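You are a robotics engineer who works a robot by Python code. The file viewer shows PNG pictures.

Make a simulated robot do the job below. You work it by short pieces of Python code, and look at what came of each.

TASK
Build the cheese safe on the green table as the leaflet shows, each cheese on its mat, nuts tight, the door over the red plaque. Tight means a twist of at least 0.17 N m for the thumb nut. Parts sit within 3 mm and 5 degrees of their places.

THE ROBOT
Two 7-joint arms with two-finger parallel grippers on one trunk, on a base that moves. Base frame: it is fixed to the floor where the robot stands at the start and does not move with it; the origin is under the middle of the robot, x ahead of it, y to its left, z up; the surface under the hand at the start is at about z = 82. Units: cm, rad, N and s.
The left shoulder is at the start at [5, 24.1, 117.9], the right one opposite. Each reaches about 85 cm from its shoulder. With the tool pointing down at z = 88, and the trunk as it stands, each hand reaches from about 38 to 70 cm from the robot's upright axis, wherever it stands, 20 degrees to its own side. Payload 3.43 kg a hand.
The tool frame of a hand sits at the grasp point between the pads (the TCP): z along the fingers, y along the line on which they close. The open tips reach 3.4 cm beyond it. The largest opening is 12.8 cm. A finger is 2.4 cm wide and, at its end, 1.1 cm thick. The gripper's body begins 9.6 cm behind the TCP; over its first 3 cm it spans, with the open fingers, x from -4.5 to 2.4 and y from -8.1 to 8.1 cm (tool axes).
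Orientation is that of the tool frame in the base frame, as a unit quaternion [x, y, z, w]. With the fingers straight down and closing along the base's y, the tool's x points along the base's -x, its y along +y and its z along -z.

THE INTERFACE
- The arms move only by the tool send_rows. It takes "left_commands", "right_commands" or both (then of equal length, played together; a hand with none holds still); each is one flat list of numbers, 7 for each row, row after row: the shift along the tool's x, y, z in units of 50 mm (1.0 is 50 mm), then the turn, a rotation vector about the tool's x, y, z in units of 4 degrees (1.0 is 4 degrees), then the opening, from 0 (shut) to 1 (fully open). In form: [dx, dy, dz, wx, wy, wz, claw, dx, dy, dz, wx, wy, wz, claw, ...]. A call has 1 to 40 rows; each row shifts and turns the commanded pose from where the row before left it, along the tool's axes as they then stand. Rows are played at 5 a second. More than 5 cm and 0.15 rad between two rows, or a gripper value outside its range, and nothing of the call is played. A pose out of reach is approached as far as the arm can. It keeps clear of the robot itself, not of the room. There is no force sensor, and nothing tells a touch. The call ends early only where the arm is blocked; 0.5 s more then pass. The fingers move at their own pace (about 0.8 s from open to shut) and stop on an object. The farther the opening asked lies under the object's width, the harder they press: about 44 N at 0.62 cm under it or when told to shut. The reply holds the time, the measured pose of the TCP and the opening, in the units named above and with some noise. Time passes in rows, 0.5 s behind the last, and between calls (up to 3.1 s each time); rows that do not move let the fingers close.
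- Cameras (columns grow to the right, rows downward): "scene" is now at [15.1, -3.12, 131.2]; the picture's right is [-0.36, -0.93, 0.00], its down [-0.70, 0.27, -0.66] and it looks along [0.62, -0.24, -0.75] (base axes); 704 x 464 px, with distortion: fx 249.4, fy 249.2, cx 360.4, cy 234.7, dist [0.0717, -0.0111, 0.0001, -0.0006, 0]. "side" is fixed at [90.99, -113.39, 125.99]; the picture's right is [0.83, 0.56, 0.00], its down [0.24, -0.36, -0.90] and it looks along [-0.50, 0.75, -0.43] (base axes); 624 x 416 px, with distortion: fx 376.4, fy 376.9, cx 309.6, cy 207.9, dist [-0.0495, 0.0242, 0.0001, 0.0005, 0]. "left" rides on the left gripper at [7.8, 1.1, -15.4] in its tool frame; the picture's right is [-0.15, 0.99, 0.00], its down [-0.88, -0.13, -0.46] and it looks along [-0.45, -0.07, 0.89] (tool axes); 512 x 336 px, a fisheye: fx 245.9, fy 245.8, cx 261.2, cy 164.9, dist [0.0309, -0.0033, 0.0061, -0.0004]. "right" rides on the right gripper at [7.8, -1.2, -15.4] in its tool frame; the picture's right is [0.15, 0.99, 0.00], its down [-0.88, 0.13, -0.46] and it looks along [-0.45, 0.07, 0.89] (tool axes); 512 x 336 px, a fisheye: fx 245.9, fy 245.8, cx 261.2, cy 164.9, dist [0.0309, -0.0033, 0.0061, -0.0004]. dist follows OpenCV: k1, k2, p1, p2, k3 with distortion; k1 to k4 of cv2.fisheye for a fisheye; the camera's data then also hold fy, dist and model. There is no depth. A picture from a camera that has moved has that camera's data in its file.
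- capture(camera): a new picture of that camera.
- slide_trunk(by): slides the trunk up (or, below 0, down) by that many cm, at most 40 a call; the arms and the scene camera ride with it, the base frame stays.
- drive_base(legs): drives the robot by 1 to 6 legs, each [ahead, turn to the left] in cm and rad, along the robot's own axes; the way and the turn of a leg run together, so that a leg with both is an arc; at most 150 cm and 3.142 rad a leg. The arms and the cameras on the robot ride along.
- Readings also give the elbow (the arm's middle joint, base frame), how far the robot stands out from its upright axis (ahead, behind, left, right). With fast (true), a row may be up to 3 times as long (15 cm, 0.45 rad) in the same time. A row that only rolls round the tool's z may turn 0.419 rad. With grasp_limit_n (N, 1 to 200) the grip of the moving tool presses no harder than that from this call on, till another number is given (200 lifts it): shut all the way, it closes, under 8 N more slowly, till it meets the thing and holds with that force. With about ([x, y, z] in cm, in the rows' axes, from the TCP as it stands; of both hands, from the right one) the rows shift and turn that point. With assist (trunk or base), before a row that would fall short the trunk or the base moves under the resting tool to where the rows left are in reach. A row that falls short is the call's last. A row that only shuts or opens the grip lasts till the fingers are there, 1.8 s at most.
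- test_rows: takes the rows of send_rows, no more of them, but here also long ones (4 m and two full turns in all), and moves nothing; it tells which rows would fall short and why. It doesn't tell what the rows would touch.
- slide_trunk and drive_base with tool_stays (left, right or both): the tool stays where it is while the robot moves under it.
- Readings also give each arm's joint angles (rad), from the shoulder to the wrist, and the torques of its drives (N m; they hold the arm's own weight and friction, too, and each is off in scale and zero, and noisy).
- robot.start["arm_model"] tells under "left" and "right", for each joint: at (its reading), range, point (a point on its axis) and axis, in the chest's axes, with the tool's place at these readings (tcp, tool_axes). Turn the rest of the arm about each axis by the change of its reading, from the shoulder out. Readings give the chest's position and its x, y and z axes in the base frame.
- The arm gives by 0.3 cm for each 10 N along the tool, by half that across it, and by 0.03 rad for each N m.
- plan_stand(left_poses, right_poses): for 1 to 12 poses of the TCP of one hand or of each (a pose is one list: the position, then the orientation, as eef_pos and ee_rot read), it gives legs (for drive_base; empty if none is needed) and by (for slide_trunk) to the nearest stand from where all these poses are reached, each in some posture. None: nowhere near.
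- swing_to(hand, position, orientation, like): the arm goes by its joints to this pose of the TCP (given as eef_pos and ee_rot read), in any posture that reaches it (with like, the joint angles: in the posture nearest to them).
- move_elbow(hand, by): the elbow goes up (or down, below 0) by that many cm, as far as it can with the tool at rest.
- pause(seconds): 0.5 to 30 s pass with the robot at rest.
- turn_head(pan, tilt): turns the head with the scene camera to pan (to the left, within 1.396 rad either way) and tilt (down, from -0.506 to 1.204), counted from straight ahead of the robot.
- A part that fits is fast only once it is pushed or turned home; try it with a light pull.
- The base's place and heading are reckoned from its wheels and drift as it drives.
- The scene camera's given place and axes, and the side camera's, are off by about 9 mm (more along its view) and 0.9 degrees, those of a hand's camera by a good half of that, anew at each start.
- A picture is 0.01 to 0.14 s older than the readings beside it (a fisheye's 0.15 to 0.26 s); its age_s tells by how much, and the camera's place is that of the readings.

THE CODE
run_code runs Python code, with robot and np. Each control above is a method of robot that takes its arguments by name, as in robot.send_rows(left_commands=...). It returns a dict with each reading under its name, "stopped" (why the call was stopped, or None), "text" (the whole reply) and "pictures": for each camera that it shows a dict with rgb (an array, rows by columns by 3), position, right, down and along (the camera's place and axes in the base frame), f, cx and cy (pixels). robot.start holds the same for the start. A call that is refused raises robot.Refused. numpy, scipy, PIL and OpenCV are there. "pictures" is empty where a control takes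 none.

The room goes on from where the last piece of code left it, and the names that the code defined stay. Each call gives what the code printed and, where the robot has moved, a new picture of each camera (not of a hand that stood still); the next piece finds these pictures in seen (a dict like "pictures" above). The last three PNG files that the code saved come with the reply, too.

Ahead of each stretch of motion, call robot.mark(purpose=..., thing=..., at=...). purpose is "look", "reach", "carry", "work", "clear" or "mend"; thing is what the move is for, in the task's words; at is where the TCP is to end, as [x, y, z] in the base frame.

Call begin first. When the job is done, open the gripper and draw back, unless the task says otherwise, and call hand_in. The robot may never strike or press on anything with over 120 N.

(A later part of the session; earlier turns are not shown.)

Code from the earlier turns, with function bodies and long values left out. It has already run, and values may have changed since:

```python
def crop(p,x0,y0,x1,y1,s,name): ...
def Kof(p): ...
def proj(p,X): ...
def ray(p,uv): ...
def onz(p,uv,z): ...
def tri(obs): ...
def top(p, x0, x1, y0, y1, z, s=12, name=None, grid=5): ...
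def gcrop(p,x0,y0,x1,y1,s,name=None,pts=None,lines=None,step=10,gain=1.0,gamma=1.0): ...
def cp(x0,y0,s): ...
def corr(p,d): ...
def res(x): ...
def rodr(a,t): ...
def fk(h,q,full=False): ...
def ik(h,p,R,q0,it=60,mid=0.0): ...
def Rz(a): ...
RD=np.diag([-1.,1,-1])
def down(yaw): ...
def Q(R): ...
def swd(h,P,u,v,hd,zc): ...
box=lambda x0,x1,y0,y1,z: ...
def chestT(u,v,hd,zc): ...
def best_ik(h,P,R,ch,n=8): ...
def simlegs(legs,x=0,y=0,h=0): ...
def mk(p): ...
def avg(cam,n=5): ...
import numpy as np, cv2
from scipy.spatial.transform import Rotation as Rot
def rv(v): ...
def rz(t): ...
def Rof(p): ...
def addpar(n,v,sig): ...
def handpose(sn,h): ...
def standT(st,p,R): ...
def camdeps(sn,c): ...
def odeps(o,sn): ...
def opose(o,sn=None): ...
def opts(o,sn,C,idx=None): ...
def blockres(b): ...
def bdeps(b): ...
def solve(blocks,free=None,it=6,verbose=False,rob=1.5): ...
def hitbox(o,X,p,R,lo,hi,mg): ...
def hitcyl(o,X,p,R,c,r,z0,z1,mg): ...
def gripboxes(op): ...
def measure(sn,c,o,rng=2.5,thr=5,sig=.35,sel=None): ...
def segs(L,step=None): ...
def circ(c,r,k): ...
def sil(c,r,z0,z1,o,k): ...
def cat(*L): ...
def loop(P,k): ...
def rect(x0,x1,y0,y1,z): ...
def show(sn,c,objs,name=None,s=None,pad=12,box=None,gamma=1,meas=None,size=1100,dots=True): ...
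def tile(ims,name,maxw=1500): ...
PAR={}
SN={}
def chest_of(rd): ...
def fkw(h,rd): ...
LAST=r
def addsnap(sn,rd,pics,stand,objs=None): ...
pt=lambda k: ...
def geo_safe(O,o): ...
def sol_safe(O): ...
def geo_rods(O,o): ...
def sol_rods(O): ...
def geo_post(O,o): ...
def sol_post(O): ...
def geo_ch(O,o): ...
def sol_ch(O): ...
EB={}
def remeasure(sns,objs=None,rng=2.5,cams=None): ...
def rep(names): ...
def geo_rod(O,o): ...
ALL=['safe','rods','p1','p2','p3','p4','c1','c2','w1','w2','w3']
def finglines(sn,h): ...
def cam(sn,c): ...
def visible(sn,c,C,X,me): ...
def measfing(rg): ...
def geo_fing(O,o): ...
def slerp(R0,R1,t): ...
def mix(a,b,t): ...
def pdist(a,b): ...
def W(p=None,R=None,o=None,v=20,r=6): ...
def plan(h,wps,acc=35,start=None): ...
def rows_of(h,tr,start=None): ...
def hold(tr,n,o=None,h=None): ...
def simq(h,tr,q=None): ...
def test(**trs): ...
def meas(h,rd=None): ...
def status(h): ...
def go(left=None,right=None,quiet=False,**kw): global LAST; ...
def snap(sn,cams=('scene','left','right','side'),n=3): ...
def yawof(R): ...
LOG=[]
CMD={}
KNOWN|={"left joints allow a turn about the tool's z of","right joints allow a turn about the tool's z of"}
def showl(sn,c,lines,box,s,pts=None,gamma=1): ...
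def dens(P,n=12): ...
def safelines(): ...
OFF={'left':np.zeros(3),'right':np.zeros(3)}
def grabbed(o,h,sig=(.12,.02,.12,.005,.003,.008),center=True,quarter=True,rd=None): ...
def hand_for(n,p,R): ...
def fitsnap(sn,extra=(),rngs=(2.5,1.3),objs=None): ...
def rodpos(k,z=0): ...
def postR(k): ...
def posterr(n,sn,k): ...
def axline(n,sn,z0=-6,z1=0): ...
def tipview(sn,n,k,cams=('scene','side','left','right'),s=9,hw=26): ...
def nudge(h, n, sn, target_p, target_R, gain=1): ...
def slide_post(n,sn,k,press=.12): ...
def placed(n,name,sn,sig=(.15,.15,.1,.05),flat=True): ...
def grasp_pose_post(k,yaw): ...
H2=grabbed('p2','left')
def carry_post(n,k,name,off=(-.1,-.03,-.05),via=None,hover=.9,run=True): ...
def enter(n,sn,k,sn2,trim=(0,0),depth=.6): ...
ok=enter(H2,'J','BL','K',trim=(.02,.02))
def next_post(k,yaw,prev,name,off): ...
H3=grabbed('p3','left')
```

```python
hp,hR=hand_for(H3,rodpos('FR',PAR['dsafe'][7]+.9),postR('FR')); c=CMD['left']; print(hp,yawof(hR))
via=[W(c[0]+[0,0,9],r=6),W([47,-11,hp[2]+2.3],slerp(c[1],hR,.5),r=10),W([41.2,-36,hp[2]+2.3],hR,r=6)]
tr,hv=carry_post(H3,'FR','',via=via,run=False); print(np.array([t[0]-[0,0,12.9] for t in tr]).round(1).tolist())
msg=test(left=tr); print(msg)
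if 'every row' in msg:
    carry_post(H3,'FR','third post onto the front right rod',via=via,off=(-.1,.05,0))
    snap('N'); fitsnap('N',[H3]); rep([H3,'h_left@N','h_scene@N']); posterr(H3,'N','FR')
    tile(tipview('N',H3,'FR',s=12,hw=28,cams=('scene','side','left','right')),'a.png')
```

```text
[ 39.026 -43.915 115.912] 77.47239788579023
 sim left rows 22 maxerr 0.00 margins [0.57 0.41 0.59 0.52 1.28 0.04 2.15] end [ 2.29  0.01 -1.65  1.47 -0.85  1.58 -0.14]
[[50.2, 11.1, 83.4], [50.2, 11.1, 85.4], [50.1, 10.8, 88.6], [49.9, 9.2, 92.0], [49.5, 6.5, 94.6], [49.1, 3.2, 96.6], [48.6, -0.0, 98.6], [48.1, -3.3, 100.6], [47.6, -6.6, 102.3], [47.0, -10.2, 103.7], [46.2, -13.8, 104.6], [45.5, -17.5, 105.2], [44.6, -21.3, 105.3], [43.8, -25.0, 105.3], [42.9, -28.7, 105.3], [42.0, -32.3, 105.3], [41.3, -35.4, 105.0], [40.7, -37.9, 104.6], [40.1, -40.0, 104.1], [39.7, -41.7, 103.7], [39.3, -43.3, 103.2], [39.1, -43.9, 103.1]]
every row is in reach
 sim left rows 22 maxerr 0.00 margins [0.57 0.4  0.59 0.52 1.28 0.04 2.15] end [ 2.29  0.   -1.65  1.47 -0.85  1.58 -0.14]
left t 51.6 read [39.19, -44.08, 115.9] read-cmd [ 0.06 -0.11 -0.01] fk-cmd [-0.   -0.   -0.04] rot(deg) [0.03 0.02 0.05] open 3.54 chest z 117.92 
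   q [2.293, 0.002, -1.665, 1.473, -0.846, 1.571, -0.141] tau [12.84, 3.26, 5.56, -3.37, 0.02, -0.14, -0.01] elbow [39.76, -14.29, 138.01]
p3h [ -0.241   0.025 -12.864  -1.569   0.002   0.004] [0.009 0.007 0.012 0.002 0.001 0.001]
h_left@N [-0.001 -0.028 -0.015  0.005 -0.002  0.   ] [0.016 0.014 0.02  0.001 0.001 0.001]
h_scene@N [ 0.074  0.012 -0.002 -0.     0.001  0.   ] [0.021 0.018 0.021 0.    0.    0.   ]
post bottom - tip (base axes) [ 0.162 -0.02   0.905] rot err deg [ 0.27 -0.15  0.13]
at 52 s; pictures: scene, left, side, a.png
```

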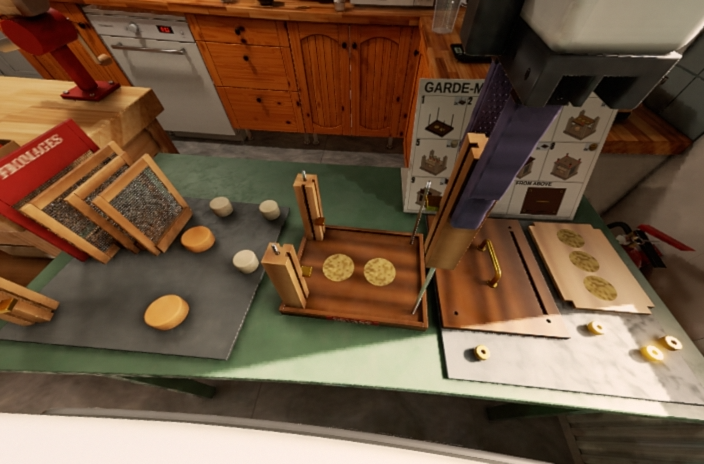

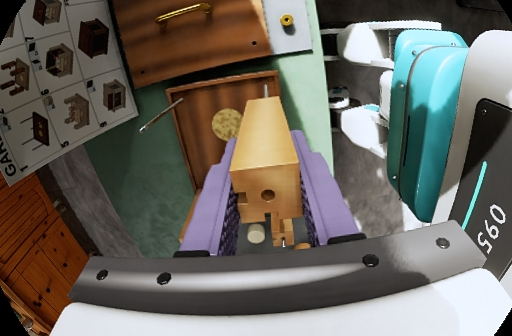

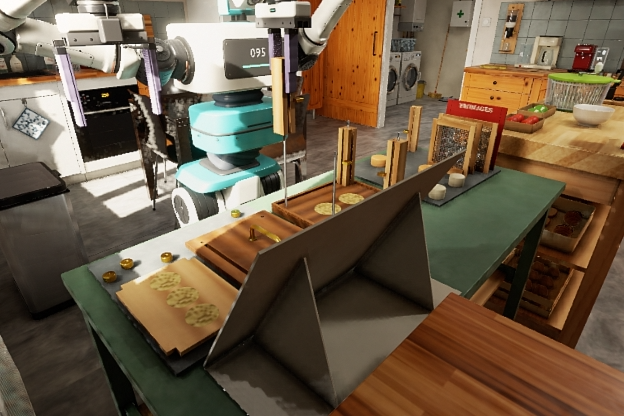

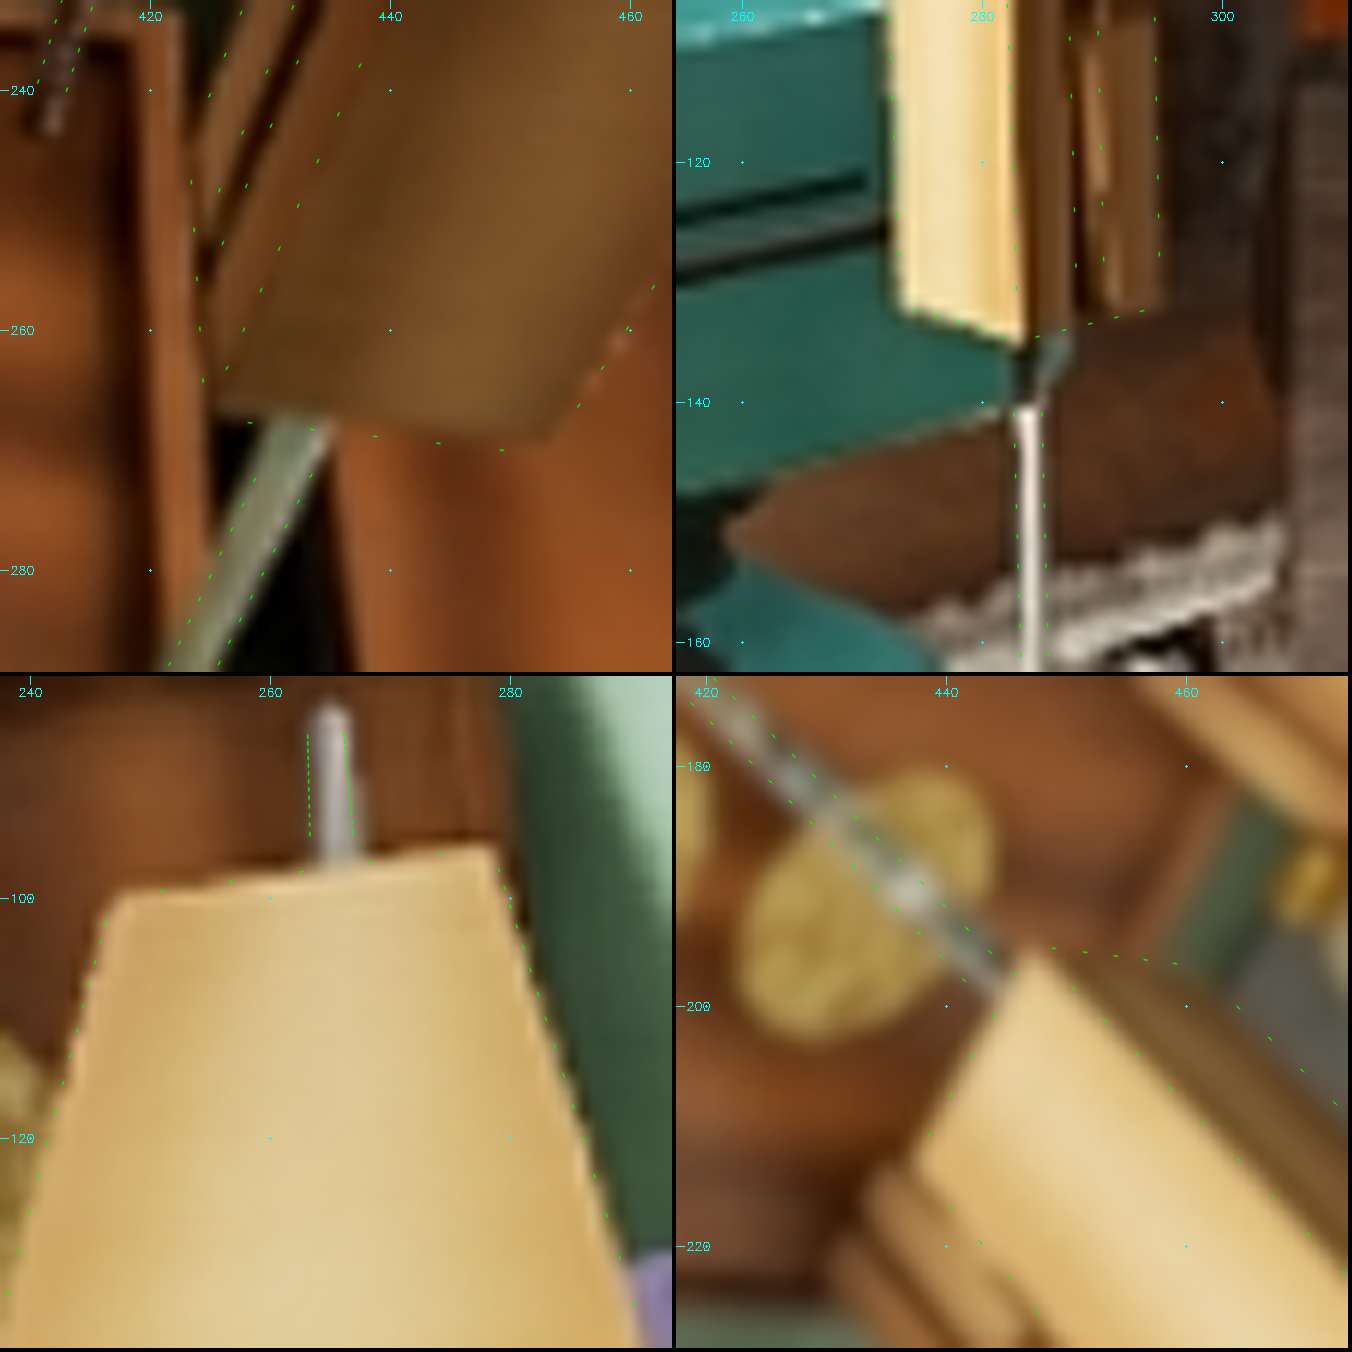

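```python
def close_in(n,sn,k,sn2,trim=(0,0),z=.35):
    e=opose(n,sn)[0]-rodpos(k,PAR['dsafe'][7]); c=CMD['left']
    go(left=hold(plan('left',[W(c[0]+np.r_[-e[:2]+trim,z-e[2]],v=2.5)]),1)); snap(sn2,n=2); fitsnap(sn2,[n]); return posterr(n,sn2,k)[0]
e=close_in(H3,'N','FR','O',trim=(-.03,0))
if np.hypot(*e[:2])<.12:
    ok=enter(H3,'O','FR','P',trim=(-.02,0)); print(ok)
    if ok:
        slide_post(H3,'P','FR'); snap('Q'); fitsnap('Q',[]); posterr(H3,'Q','FR'); print(opose(H3,'Q')[0]-rodpos('FR'))
```

```text
left t 52.3 read [38.91, -43.84, 115.29] read-cmd [-0.02  0.1  -0.07] fk-cmd [ 0.02  0.06 -0.08] rot(deg) [ 0.07 -0.01  0.02] open 3.54 chest z 117.92 
   q [2.288, 0.005, -1.669, 1.494, -0.852, 1.557, -0.131] tau [13.1, 4.63, 5.18, -3.23, 0.09, -0.06, -0.04] elbow [39.97, -13.71, 137.91]
post bottom - tip (base axes) [ 0.04  -0.06   0.415] rot err deg [-0.04 -0.28  0.07]
left t 53.4 read [38.87, -43.88, 114.24] read-cmd [-0.01  0.   -0.1 ] fk-cmd [0.02 0.   0.02] rot(deg) [-0.03 -0.06  0.16] open 3.54 chest z 117.92 
   q [2.278, 0.009, -1.677, 1.52, -0.864, 1.532, -0.117] tau [12.89, 4.56, 5.46, -3.19, 0.03, -0.09, -0.07] elbow [40.18, -13.79, 137.76]
p3h [ -0.239   0.019 -12.854  -1.568   0.002   0.004] [0.005 0.005 0.006 0.001 0.    0.   ]
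post bottom - tip (base axes) [-0.052  0.014 -0.617] rot err deg [ 0.06 -0.26  0.26]
True
left t 57.3 read [38.89, -43.87, 96.54] read-cmd [-0.08  0.02  0.18] fk-cmd [-0.06  0.08  0.33] rot(deg) [-0.01 -0.12  0.22] open 3.54 chest z 117.89 
   q [2.053, -0.052, -1.93, 1.731, -1.115, 1.159, 0.021] tau [11.11, 1.99, 4.08, -1.53, -0.03, -0.55, -0.09] elbow [43.72, -16.37, 131.57]
post bottom - tip (base axes) [ -0.056   0.041 -18.372] rot err deg [0.04 0.07 0.19]
[-0.056  0.041  0.104]
at 57 s; pictures: scene, left, side
```

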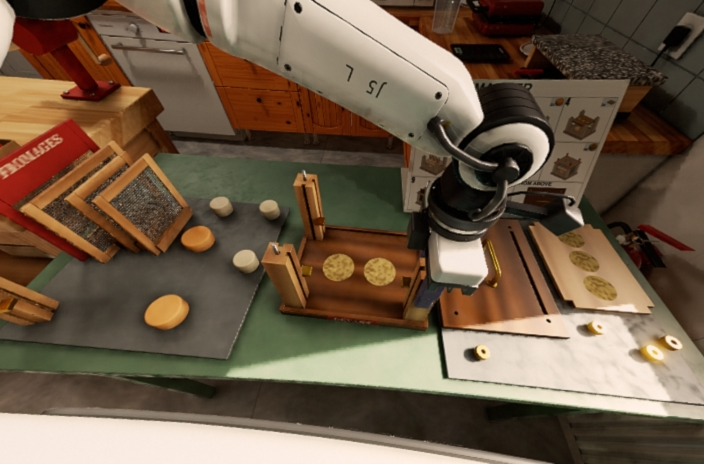

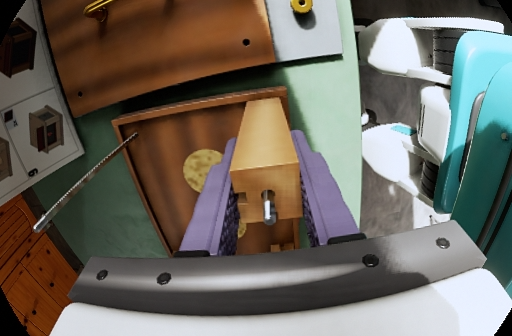

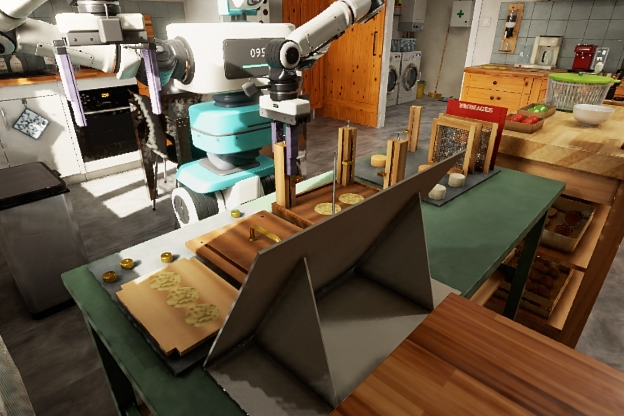

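```python
placed(H3,'qFR','Q')
next_post('p4',96,'third post','fourth post',[-.05,.05,-.15])
H4=grabbed('p4','left'); snap('R'); fitsnap('R',[H4,'qFR']); rep([H4,'h_left@R','qFR']); print(PAR['qFR'][:3]-rodpos('FR'),np.degrees(PAR['qFR'][3]-PAR['safe'][3]))
hp,hR=hand_for(H4,rodpos('BR',PAR['dsafe'][7]+.9),postR('BR')); c=CMD['left']; print(hp,yawof(hR))
sh=np.array(LAST['chest position'])+chest_of(LAST)[1]@[5,24.1,0]; print(np.linalg.norm(hp+[0,0,23.6]-sh))
via=[W(c[0]+[0,0,9],r=6),W([49,-6,hp[2]+2.3],slerp(c[1],hR,.45),r=10),W([53.4,-39,hp[2]+2.1],slerp(c[1],hR,.93),r=6)]
tr,hv=carry_post(H4,'BR','',via=via,run=False); print(np.array([t[0]-[0,0,12.9] for t in tr]).round(1).tolist())
print(test(left=tr))
```

```text
sim left rows 28 maxerr 6.83 margins [0.03 0.35 0.05 0.28 1.18 0.03 1.61] end [ 1.83  1.86 -1.71  1.72 -1.63  1.69 -1.38]
!! None ['left hand out of reach, approached as far as the arm can: row 18 (row 18: joint 1, 6 at its end (1 is at the shoulder); short by 3.5 cm and 0.017 rad)']
left t 63.6 read [44.69, 3.59, 109.83] read-cmd [ -2.54 -19.86  14.13] fk-cmd [ -2.46 -19.95  14.18] rot(deg) [-0.05  0.09 -5.45] open 5.56 chest z 118.14 
   q [2.536, 1.548, -1.981, 2.126, -1.237, 2.023, -0.684] tau [6.27, -8.2, 5.02, -1.06, -0.01, -0.11, -0.1] elbow [26.03, 22.49, 120.07]
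in hand before squeeze [ 19.916  -2.937 -27.286] 95.44591147464 [-0.002 -0.001]
p4h [ 20.07    0.016 -27.388   1.567  -0.001   0.003] [0.048 0.015 0.055 0.004 0.002 0.006]
h_left@R [-0.007  0.055  0.058 -0.001 -0.001 -0.001] [0.027 0.031 0.03  0.001 0.001 0.001]
qFR [ 38.93  -44.033  83.754  -0.215] [0.014 0.014 0.02  0.005]
[-0.058  0.046  0.12 ] 0.2053017258661089
[ 35.434 -43.427 130.33 ] -12.288671943557807
54.014190837394096
 sim left rows 32 maxerr 12.78 margins [0.25 0.03 0.67 0.74 1.16 0.03 1.08] end [-0.39  2.54  1.28  1.66 -0.51  1.33 -1.79]
[[47.2, 23.4, 83.5], [47.2, 23.4, 85.5], [47.3, 23.1, 88.9], [47.3, 21.8, 92.6], [47.5, 19.4, 95.7], [47.6, 16.5, 98.4], [47.8, 13.7, 101.1], [48.0, 10.8, 103.8], [48.2, 8.0, 106.5], [48.3, 5.1, 109.2], [48.5, 2.2, 111.9], [48.7, -0.7, 114.5], [49.0, -3.9, 116.7], [49.3, -7.5, 118.3], [49.7, -11.3, 119.3], [50.2, -15.2, 119.7], [50.7, -19.1, 119.7], [51.3, -23.0, 119.6], [51.8, -26.9, 119.6], [52.3, -30.8, 119.6], [52.7, -34.7, 119.5], [51.8, -37.7, 119.4], [50.0, -39.5, 119.1], [48.1, -40.3, 118.9], [46.4, -40.7, 118.7], [44.7, -41.1, 118.5], [43.0, -41.6, 118.3], [41.3, -42.0, 118.1], [39.5, -42.4, 117.9], [37.8, -42.8, 117.7], [36.2, -43.2, 117.6], [35.5, -43.4, 117.5]]
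left hand would fall short: row 2, 3, 13, 14, 15, 16, 17, 18, 19, 20, 21, 22, 27, 29, 30, 31, 32 (row 2: joint 1, 6 at its end (1 is at the shoulder); short by 1.8 cm and 0.0 rad; no clear posture reaches the last pose from here; with assist the robot looks for a place from which the rows are in reach)
at 64 s; pictures: scene, left, side
```

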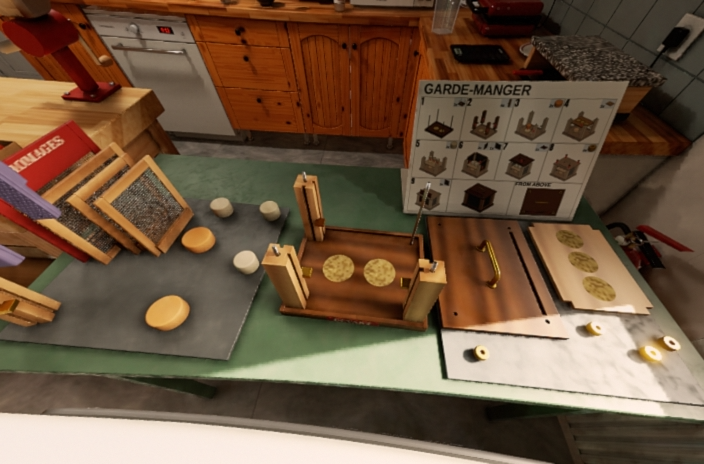

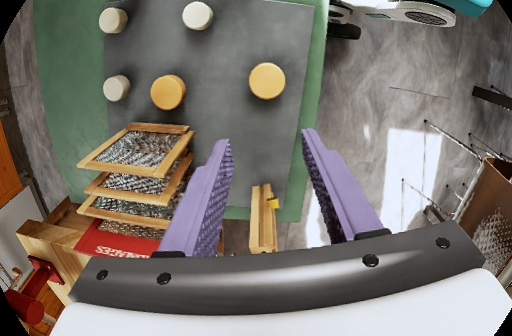

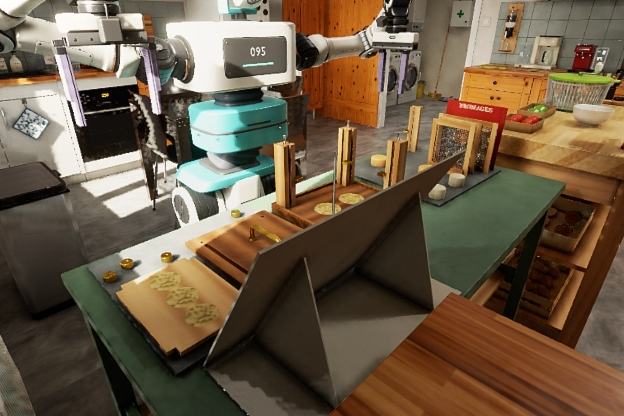

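```python
ALL[ALL.index('p4h')]='p4'; SN['R']['objs']=list(ALL)
for k in list(EB):
    if k[2]=='p4h': del EB[k]
fitsnap('R',['qFR'])
p,R=handpose('R','left'); print(p,np.degrees(Rot.from_matrix(R@RD.T).as_rotvec()),yawof(R))
CMD['left']=(meas('left')[0],down(yawof(R)),5.6)
print(robot.test_rows(left_commands=[0,0,0,0,0,0,.4375])['text'])
_go=go
def go(left=None,right=None,quiet=False,check=True,**kw):
    global LAST
    trs={h:t for h,t in(('left',left),('right',right)) if t is not None}; n=max(len(t) for t in trs.values())
    trs={h:hold(t,n-len(t),h=h) for h,t in trs.items()}
    if check and max(pdist(CMD[h],x) for h,t in trs.items() for x in t)>4:
        msg=test(**trs)
        if 'every row' not in msg: raise RuntimeError('not moved: '+msg)
    for i in range(0,n,40):
        r=robot.send_rows(**{h+'_commands':rows_of(h,t[i:i+40]) for h,t in trs.items()},**kw); LAST=r; LOG.append((r['clock'],{h:t[i:i+40] for h,t in trs.items()},{k:v for k,v in r.items() if k!='pictures'}))
        for h,t in trs.items(): CMD[h]=t[i:i+40][-1]
        extra=[l for l in r['text'].split('\n') if l.split(':')[0] not in KNOWN]
        if r['stopped'] or extra:
            print('!!',r['stopped'],extra)
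            for h in trs: status(h)
            if r['stopped'] or any('reach' in l or 'block' in l for l in extra): raise RuntimeError('stopped')
    if not quiet:
        for h in trs: status(h)
    return r
def simz(h,trs,dz,q=None):
    global LAST
    keep=LAST; LAST=dict(LAST); LAST['chest position']=(np.array(keep['chest position'])+[0,0,dz]).tolist()
    for t in trs: q=simq(h,t,q)
    LAST=keep; return q
OFF['left']=np.array([-.05,.05,-.15]); g,Rg=grasp_pose_post('p4',96); c=CMD['left']; st=(c[0]+[0,0,4.5],c[1],5.6)
t1=plan('left',[W(g+[0,0,12],Rg,r=6),W(g,v=13)],start=st)
hp=rodpos('BR',PAR['dsafe'][7]+.9+12.9); hR=down(-12.5)
t2=plan('left',[W(g+[0,0,9],r=6),W([52,-6,hp[2]+2.3],slerp(Rg,hR,.45),r=10),W([54,-39,hp[2]+2.1],slerp(Rg,hR,.93),r=6),W(hp,hR,v=9)],start=t1[-1])
for dz in(0,4.5): simz('left',[t1[3:],t2],dz)
```

```text
[ 44.742   3.639 109.885] [-0.174  0.111 91.211] 91.21138479959792
every row is in reach
 sim left rows 9 maxerr 6.75 margins [0.03 0.71 0.07 0.7  1.24 0.03 1.63] end [ 1.81  1.86 -1.7   1.72 -1.62  1.68 -1.37]
 sim left rows 25 maxerr 15.97 margins [0.03 0.03 0.89 0.65 1.24 0.04 1.1 ] end [-0.92  2.54  1.28  1.6  -1.03  1.19 -1.9 ]
 sim left rows 9 maxerr 0.00 margins [1.36 0.71 1.03 0.54 1.32 0.05 1.63] end [ 1.38  1.85 -1.54  1.72 -1.54  1.41 -1.37]
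 sim left rows 25 maxerr 0.00 margins [0.9  0.21 0.95 0.57 1.32 0.03 0.86] end [ 1.95 -0.19 -1.61  0.79 -1.23  1.75 -2.14]
at 64 s; pictures: scene, side
```

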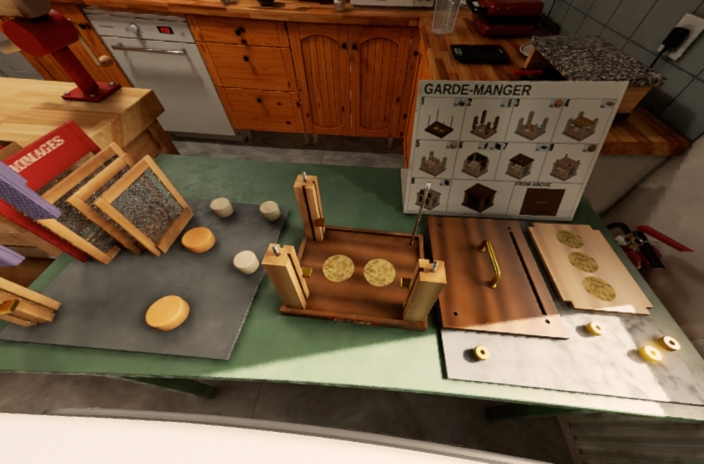

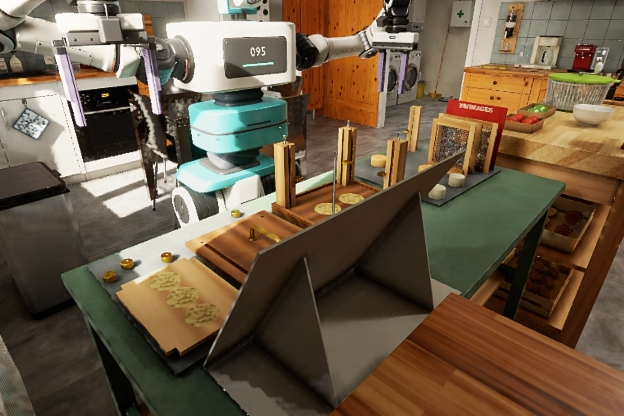

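```python
robot.mark(purpose='reach',thing='fourth post',at=g.round(1).tolist())
r=robot.slide_trunk(by=4.5,tool_stays='left'); LAST=r; print(r['text'])
p,R=meas('left'); CMD['left']=(p,down(yawof(R)),5.6)
p,R=meas('right'); CMD['right']=(p,down(yawof(R)),12.8)
t1=plan('left',[W(g+[0,-3,13],Rg,r=6),W(g+[0,0,8.5],v=13)]); simq('left',t1)
go(left=t1)
snap('S'); fitsnap('S',['p4']); rep(['p4','h_left@S','h_scene@S']); print(handpose('S','left')[0]-CMD['left'][0])
```

```text
clock: 64.0
left_eef_pos: [44.69, 3.59, 109.82]
left_ee_rot: [0.714, -0.7, -0.001, 0.001]
left_opening: 5.56
left_joint angles: [2.534, 1.548, -1.981, 2.126, -1.237, 2.023, -0.684]
left_joint torques: [5.85, -8.38, 5.31, -1.06, 0.09, 0.05, 0.0]
left_elbow: [25.79, 22.46, 119.98]
left hand out of reach, approached as far as the arm can: row 1
right_eef_pos: [24.27, -74.66, 113.61]
right_ee_rot: [0.107, 0.994, -0.001, 0.0]
right_opening: 12.78
right_joint angles: [0.635, 1.868, -0.072, 2.145, 2.115, -1.899, 0.56]
right_joint torques: [2.4, 9.44, 6.32, -3.19, -0.03, -0.01, 0.03]
right_elbow: [-2.6, -82.31, 126.57]
trunk travel left (down, up): [-35.3, 4.9]
robot x, y, heading: [7.51, -29.96, -0.217]
stands out: [36.3, 28.0, 61.2, 60.8]
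chest position: [7.42, -29.7, 118.13]
chest axes: [[0.9773, -0.2119, 0.0], [0.2119, 0.9773, 0.0], [0.0, 0.0, 1.0]]
head pan, tilt: [0.099, 0.92]
 sim left rows 9 maxerr 6.35 margins [0.03 0.76 0.08 0.41 1.27 0.03 1.63] end [ 1.63  1.8  -1.31  1.67 -1.55  1.89 -1.37]
Traceback (most recent call last):
  File "code39", line 7, in <module>
    go(left=t1)
    ~~^^^^^^^^^
  File "code38", line 16, in go
    if 'every row' not in msg: raise RuntimeError('not moved: '+msg)
                               ^^^^^^^^^^^^^^^^^^^^^^^^^^^^^^^^^^^^^
RuntimeError: not moved: left hand would fall short: row 1, 2, 3, 4, 5, 6, 7, 8 (row 1: joint 6 at its end (1 is at the shoulder); short by 0.6 cm and 0.0 rad; another posture of the arm reaches the last pose; with assist the robot looks for a place from which the rows are in reach)
at 64 s; pictures: scene, side
```

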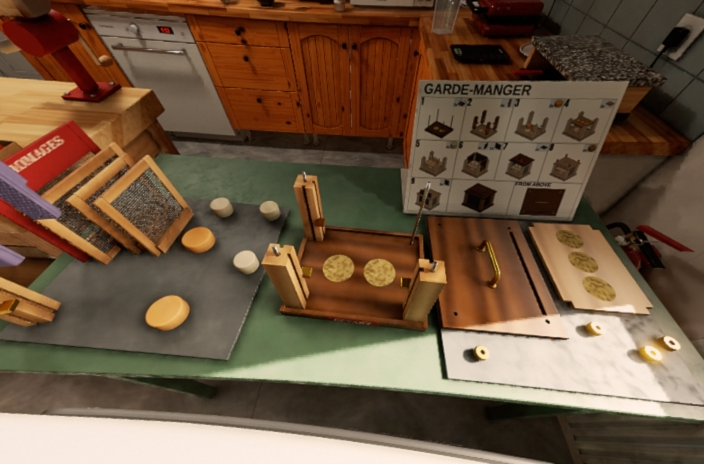

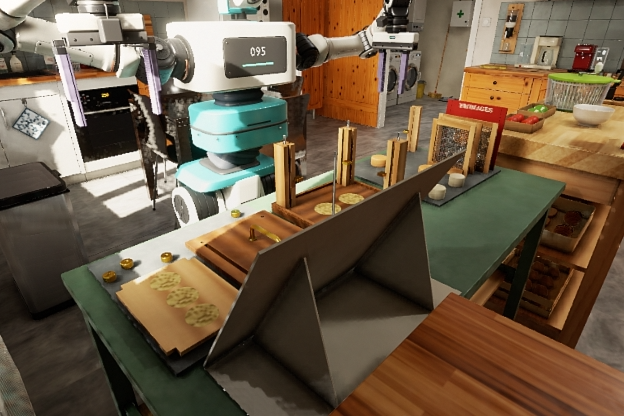

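```python
r=robot.slide_trunk(by=4.5); LAST=r; print([l for l in r['text'].split('\n') if l.split(':')[0] not in KNOWN],r['chest position'],r['stopped'])
p,R=meas('left'); CMD['left']=(p,down(yawof(R)),5.6)
p,R=meas('right'); CMD['right']=(p,down(yawof(R)),12.8)
t1=plan('left',[W(CMD['left'][0]+[1.5,3,-5.5],r=4),W(g+[0,-2,11.5],Rg,r=5),W(g+[0,0,8.5],v=13)]); simq('left',t1)
go(left=t1)
snap('S'); fitsnap('S',['p4']); rep(['p4','h_left@S','h_scene@S']); print(handpose('S','left')[0]-CMD['left'][0])
```

```text
[] [7.39, -29.68, 122.56] None
 sim left rows 9 maxerr 0.81 margins [0.03 0.73 0.11 0.39 1.22 0.03 1.63] end [ 2.    1.84 -1.72  1.71 -1.65  1.85 -1.37]
left t 67.4 read [47.29, 23.53, 104.07] read-cmd [ 0.06  0.08 -0.13] fk-cmd [0.02 0.03 0.03] rot(deg) [-0.03  0.29 -0.04] open 5.56 chest z 122.9 
   q [2.03, 1.841, -1.749, 1.707, -1.655, 1.854, -1.375] tau [3.69, -6.01, 6.57, 0.58, -0.05, 0.0, 0.06] elbow [18.07, 23.62, 119.51]
p4 [47.182 23.497 82.548 -3.022] [0.003 0.006 0.006 0.002]
h_left@S [ 0.059 -0.151  0.051 -0.001  0.001 -0.001] [0.012 0.021 0.041 0.001 0.001 0.001]
h_scene@S [ 0.008 -0.026 -0.022  0.    -0.     0.   ] [0.025 0.024 0.026 0.    0.001 0.   ]
[ 0.098 -0.096 -0.01 ]
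at 67 s; pictures: scene, right, left, side
```

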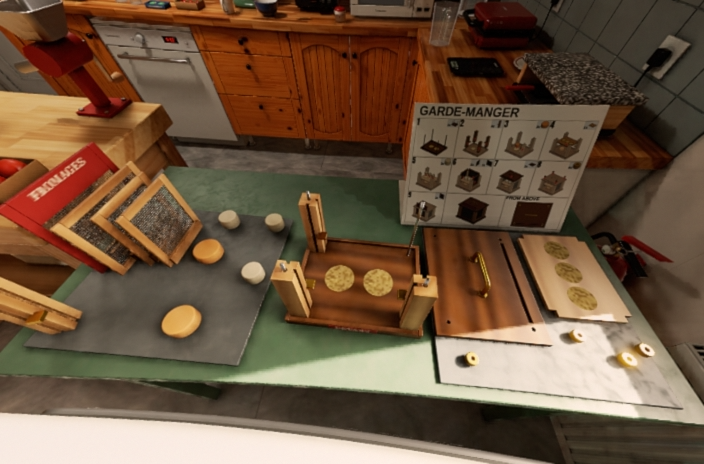

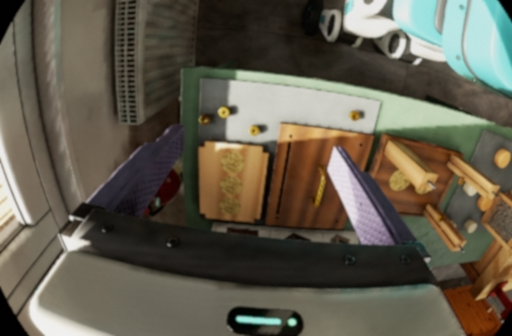

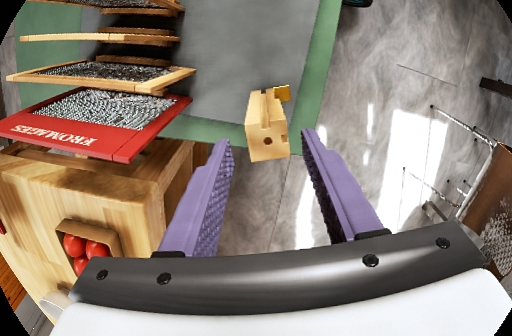

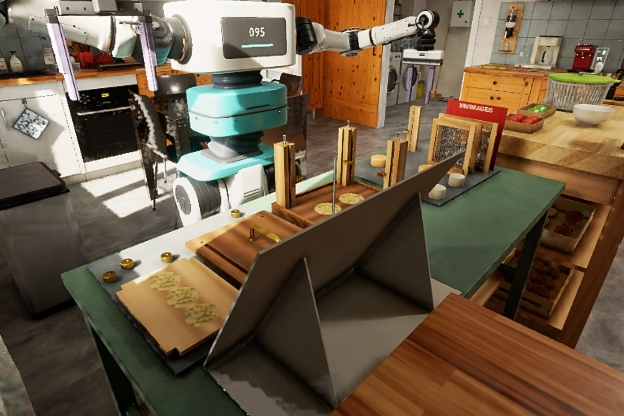

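```python
c=CMD['left']; CMD['left']=(c[0]+[.05,0,0],rv([0,.0045,0])@c[1],c[2]); OFF['left']=np.array([.03,-.05,-.03])
g,Rg=grasp_pose_post('p4',96); g[2]-=.3
go(left=hold(hold(plan('left',[W(g,Rg,v=12)]),1),1,o=0))
assert 3.3<LAST['left_opening']<3.8
H4=grabbed('p4','left'); snap('T'); fitsnap('T',[H4]); rep([H4,'h_left@T'])
hp,hR=hand_for(H4,rodpos('BR',PAR['dsafe'][7]+.9),postR('BR')); c=CMD['left']; print(hp,yawof(hR))
via=[W(c[0]+[0,0,7],r=5),W([53,-8,hp[2]+2.2],slerp(c[1],hR,.45),r=10),W([54.2,-39,hp[2]+2.0],slerp(c[1],hR,.93),r=6)]
tr,hv=carry_post(H4,'BR','',via=via,run=False); print(np.array([t[0]-[0,0,12.7] for t in tr]).round(1).tolist())
print(test(left=tr))
```

```text
left t 70.0 read [47.22, 23.59, 94.99] read-cmd [ 0.07  0.04 -0.29] fk-cmd [ 0.12  0.1  -0.16] rot(deg) [-0.04  0.01  0.18] open 3.55 chest z 122.62 
   q [1.943, 1.878, -1.95, 1.712, -1.682, 1.564, -1.379] tau [3.64, -6.05, 6.57, 0.53, 0.04, -0.41, -0.05] elbow [17.11, 23.62, 119.22]
in hand before squeeze [ -0.105   0.074 -12.508] 89.82210218314654 [-0.    -0.001]
p4h [ -0.29   -0.003 -12.45    1.57    0.001   0.001] [0.02  0.011 0.026 0.003 0.001 0.002]
h_left@T [-0.019  0.058  0.012  0.     0.001 -0.   ] [0.016 0.03  0.035 0.001 0.001 0.001]
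[ 55.416 -47.705 115.461] -12.445125888797893
 sim left rows 25 maxerr 0.00 margins [0.94 0.21 0.65 0.55 1.18 0.08 0.85] end [ 1.93 -0.19 -1.6   0.78 -1.25  1.75 -2.15]
[[47.2, 23.5, 83.3], [47.2, 23.5, 85.3], [47.3, 22.6, 88.5], [47.8, 19.9, 91.3], [48.5, 16.5, 93.0], [49.1, 13.0, 94.7], [49.8, 9.5, 96.4], [50.4, 6.0, 98.1], [51.1, 2.5, 99.8], [51.7, -1.0, 101.5], [52.2, -4.7, 102.9], [52.7, -8.5, 103.9], [53.1, -12.3, 104.6], [53.3, -16.2, 104.9], [53.5, -20.2, 104.9], [53.6, -24.1, 104.9], [53.8, -28.0, 104.8], [53.9, -32.0, 104.8], [54.1, -35.7, 104.7], [54.4, -38.9, 104.5], [54.6, -41.4, 104.1], [54.9, -43.6, 103.7], [55.2, -45.4, 103.3], [55.4, -47.0, 103.0], [55.5, -47.7, 102.8]]
every row is in reach
at 70 s; pictures: scene, left, side
```

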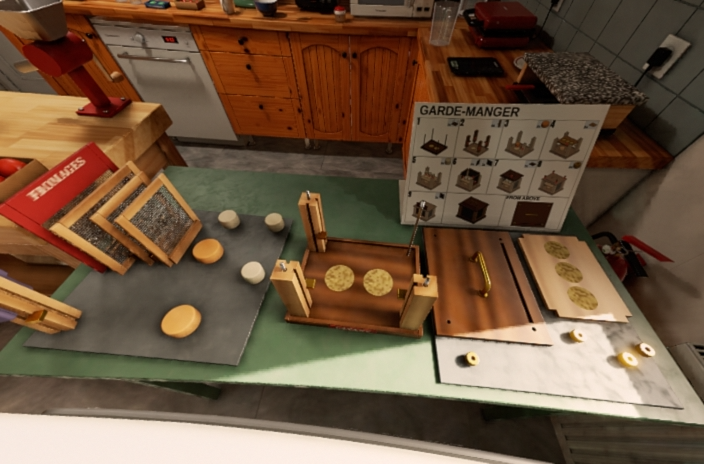

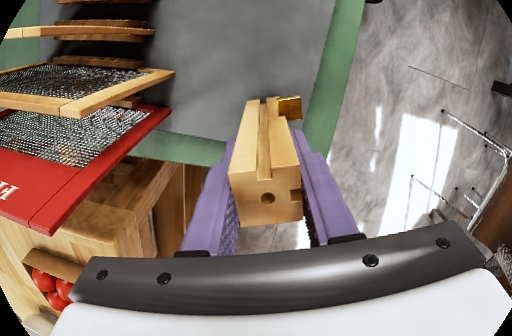

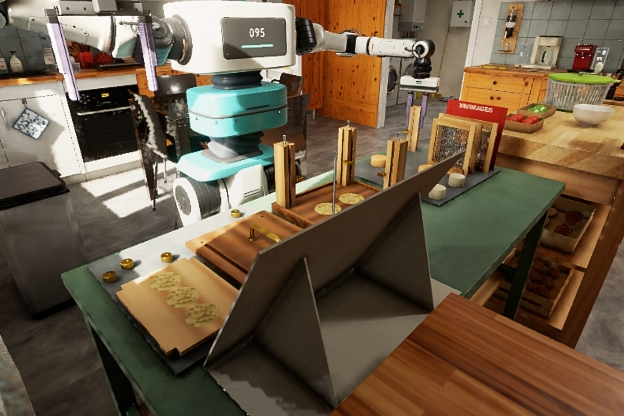

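```python
carry_post(H4,'BR','fourth post onto the back right rod',via=via,off=(0,.05,-.2))
snap('U'); fitsnap('U',[H4]); rep([H4,'h_left@U','h_scene@U']); posterr(H4,'U','BR')
tile(tipview('U',H4,'BR',s=12,hw=28,cams=('scene','side','left','right')),'a.png')
```

```text
sim left rows 25 maxerr 0.00 margins [0.94 0.21 0.65 0.55 1.18 0.08 0.85] end [ 1.93 -0.2  -1.6   0.78 -1.25  1.75 -2.15]
left t 75.4 read [55.53, -47.75, 115.73] read-cmd [0.11 0.01 0.07] fk-cmd [0.11 0.02 0.11] rot(deg) [ 0.02 -0.38  0.36] open 3.55 chest z 122.53 
   q [1.92, -0.194, -1.56, 0.778, -1.293, 1.768, -2.136] tau [18.65, 2.79, 4.69, -1.06, 0.06, -0.03, 0.02] elbow [43.37, -20.92, 132.87]
p4h [ -0.265  -0.018 -12.424   1.575   0.001  -0.002] [0.013 0.008 0.014 0.002 0.001 0.001]
h_left@U [-0.043  0.086  0.009  0.003  0.001 -0.001] [0.014 0.013 0.018 0.    0.001 0.   ]
h_scene@U [ 0.056  0.001 -0.023 -0.     0.     0.   ] [0.026 0.024 0.022 0.    0.001 0.   ]
post bottom - tip (base axes) [0.158 0.066 1.244] rot err deg [ 0.04 -0.43  0.6 ]
at 75 s; pictures: scene, left, side, a.png
```

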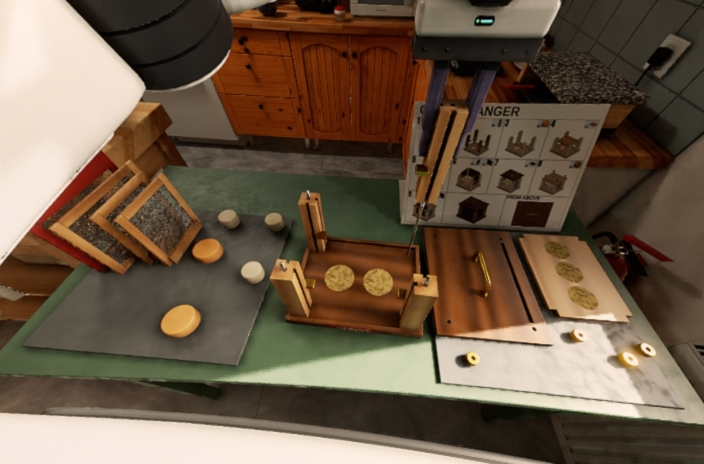

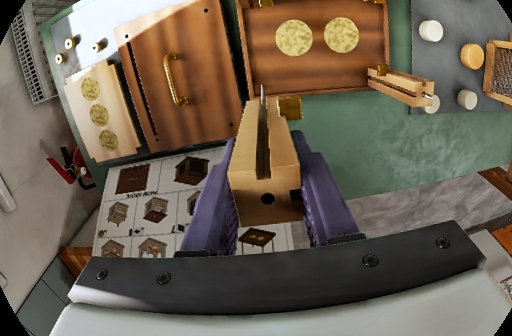

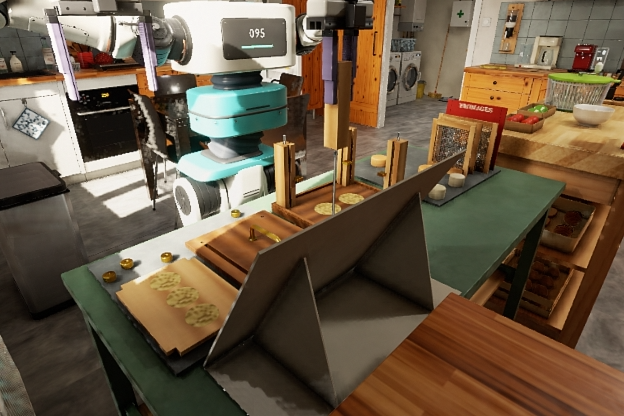

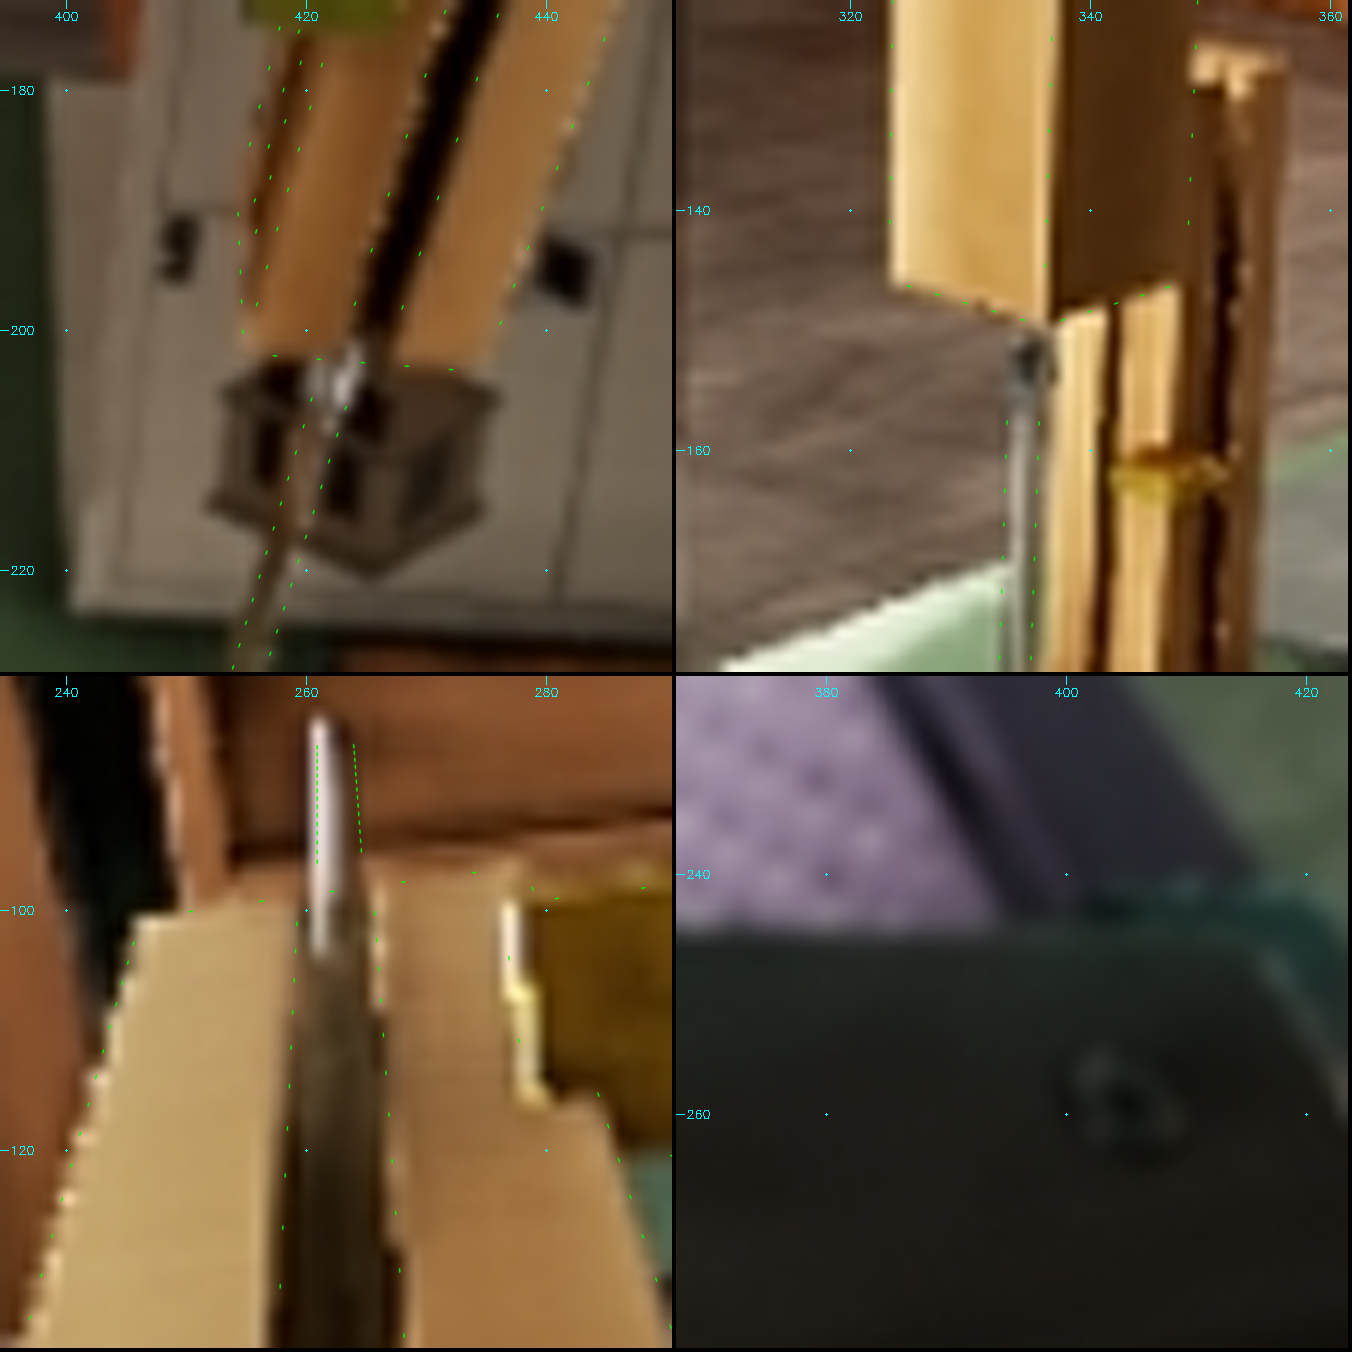

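```python
p_,R_=nudge('left',H4,'U',rodpos('BR',PAR['dsafe'][7]+.4),slerp(opose(H4,'U')[1],postR('BR'),.75))
go(left=hold(plan('left',[W(p_,R_,v=2.5)]),1)); snap('V',n=2); fitsnap('V',[H4]); e=posterr(H4,'V','BR')[0]
if np.hypot(*e[:2])<.14:
    ok=enter(H4,'V','BR','W',trim=(0,-.01)); print(ok)
    if ok:
        slide_post(H4,'W','BR',press=.05); snap('X'); fitsnap('X',[]); posterr(H4,'X','BR'); print(opose(H4,'X')[0]-rodpos('BR'))
```

```text
left t 76.7 read [55.53, -47.74, 115.05] read-cmd [0.2  0.07 0.23] fk-cmd [ 0.1  -0.05  0.13] rot(deg) [ 0.02 -0.15  0.31] open 3.55 chest z 122.53 
   q [1.904, -0.192, -1.562, 0.787, -1.295, 1.759, -2.142] tau [18.48, 2.98, 4.48, -1.27, 0.01, -0.06, -0.02] elbow [43.71, -20.86, 132.44]
post bottom - tip (base axes) [ 0.03  -0.115  0.48 ] rot err deg [-0.2  -0.04  0.19]
left t 77.7 read [55.29, -47.64, 113.79] read-cmd [-0.01  0.07  0.05] fk-cmd [ 0.09 -0.05  0.16] rot(deg) [-0.   -0.18  0.36] open 3.55 chest z 122.53 
   q [1.887, -0.175, -1.569, 0.827, -1.302, 1.738, -2.122] tau [18.52, 1.9, 4.62, -1.46, 0.02, -0.1, -0.12] elbow [44.06, -20.25, 131.7]
p4h [ -0.265  -0.019 -12.408   1.58    0.     -0.003] [0.009 0.006 0.008 0.002 0.    0.001]
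post bottom - tip (base axes) [-0.01  -0.001 -0.627] rot err deg [-0.17 -0.07  0.36]
True
left t 81.4 read [55.34, -47.72, 96.15] read-cmd [0.02 0.01 0.31] fk-cmd [ 0.06 -0.08  0.25] rot(deg) [-0.02 -0.28  0.05] open 3.55 chest z 122.61 
   q [1.607, -0.133, -1.751, 0.977, -1.435, 1.438, -2.059] tau [17.88, 0.76, 4.48, -1.42, -0.35, -0.6, -0.08] elbow [45.79, -19.22, 123.55]
post bottom - tip (base axes) [  0.082  -0.07  -18.293] rot err deg [-0.1  -0.21 -0.2 ]
[ 0.082 -0.07   0.184]
at 81 s; pictures: scene, left, side
```

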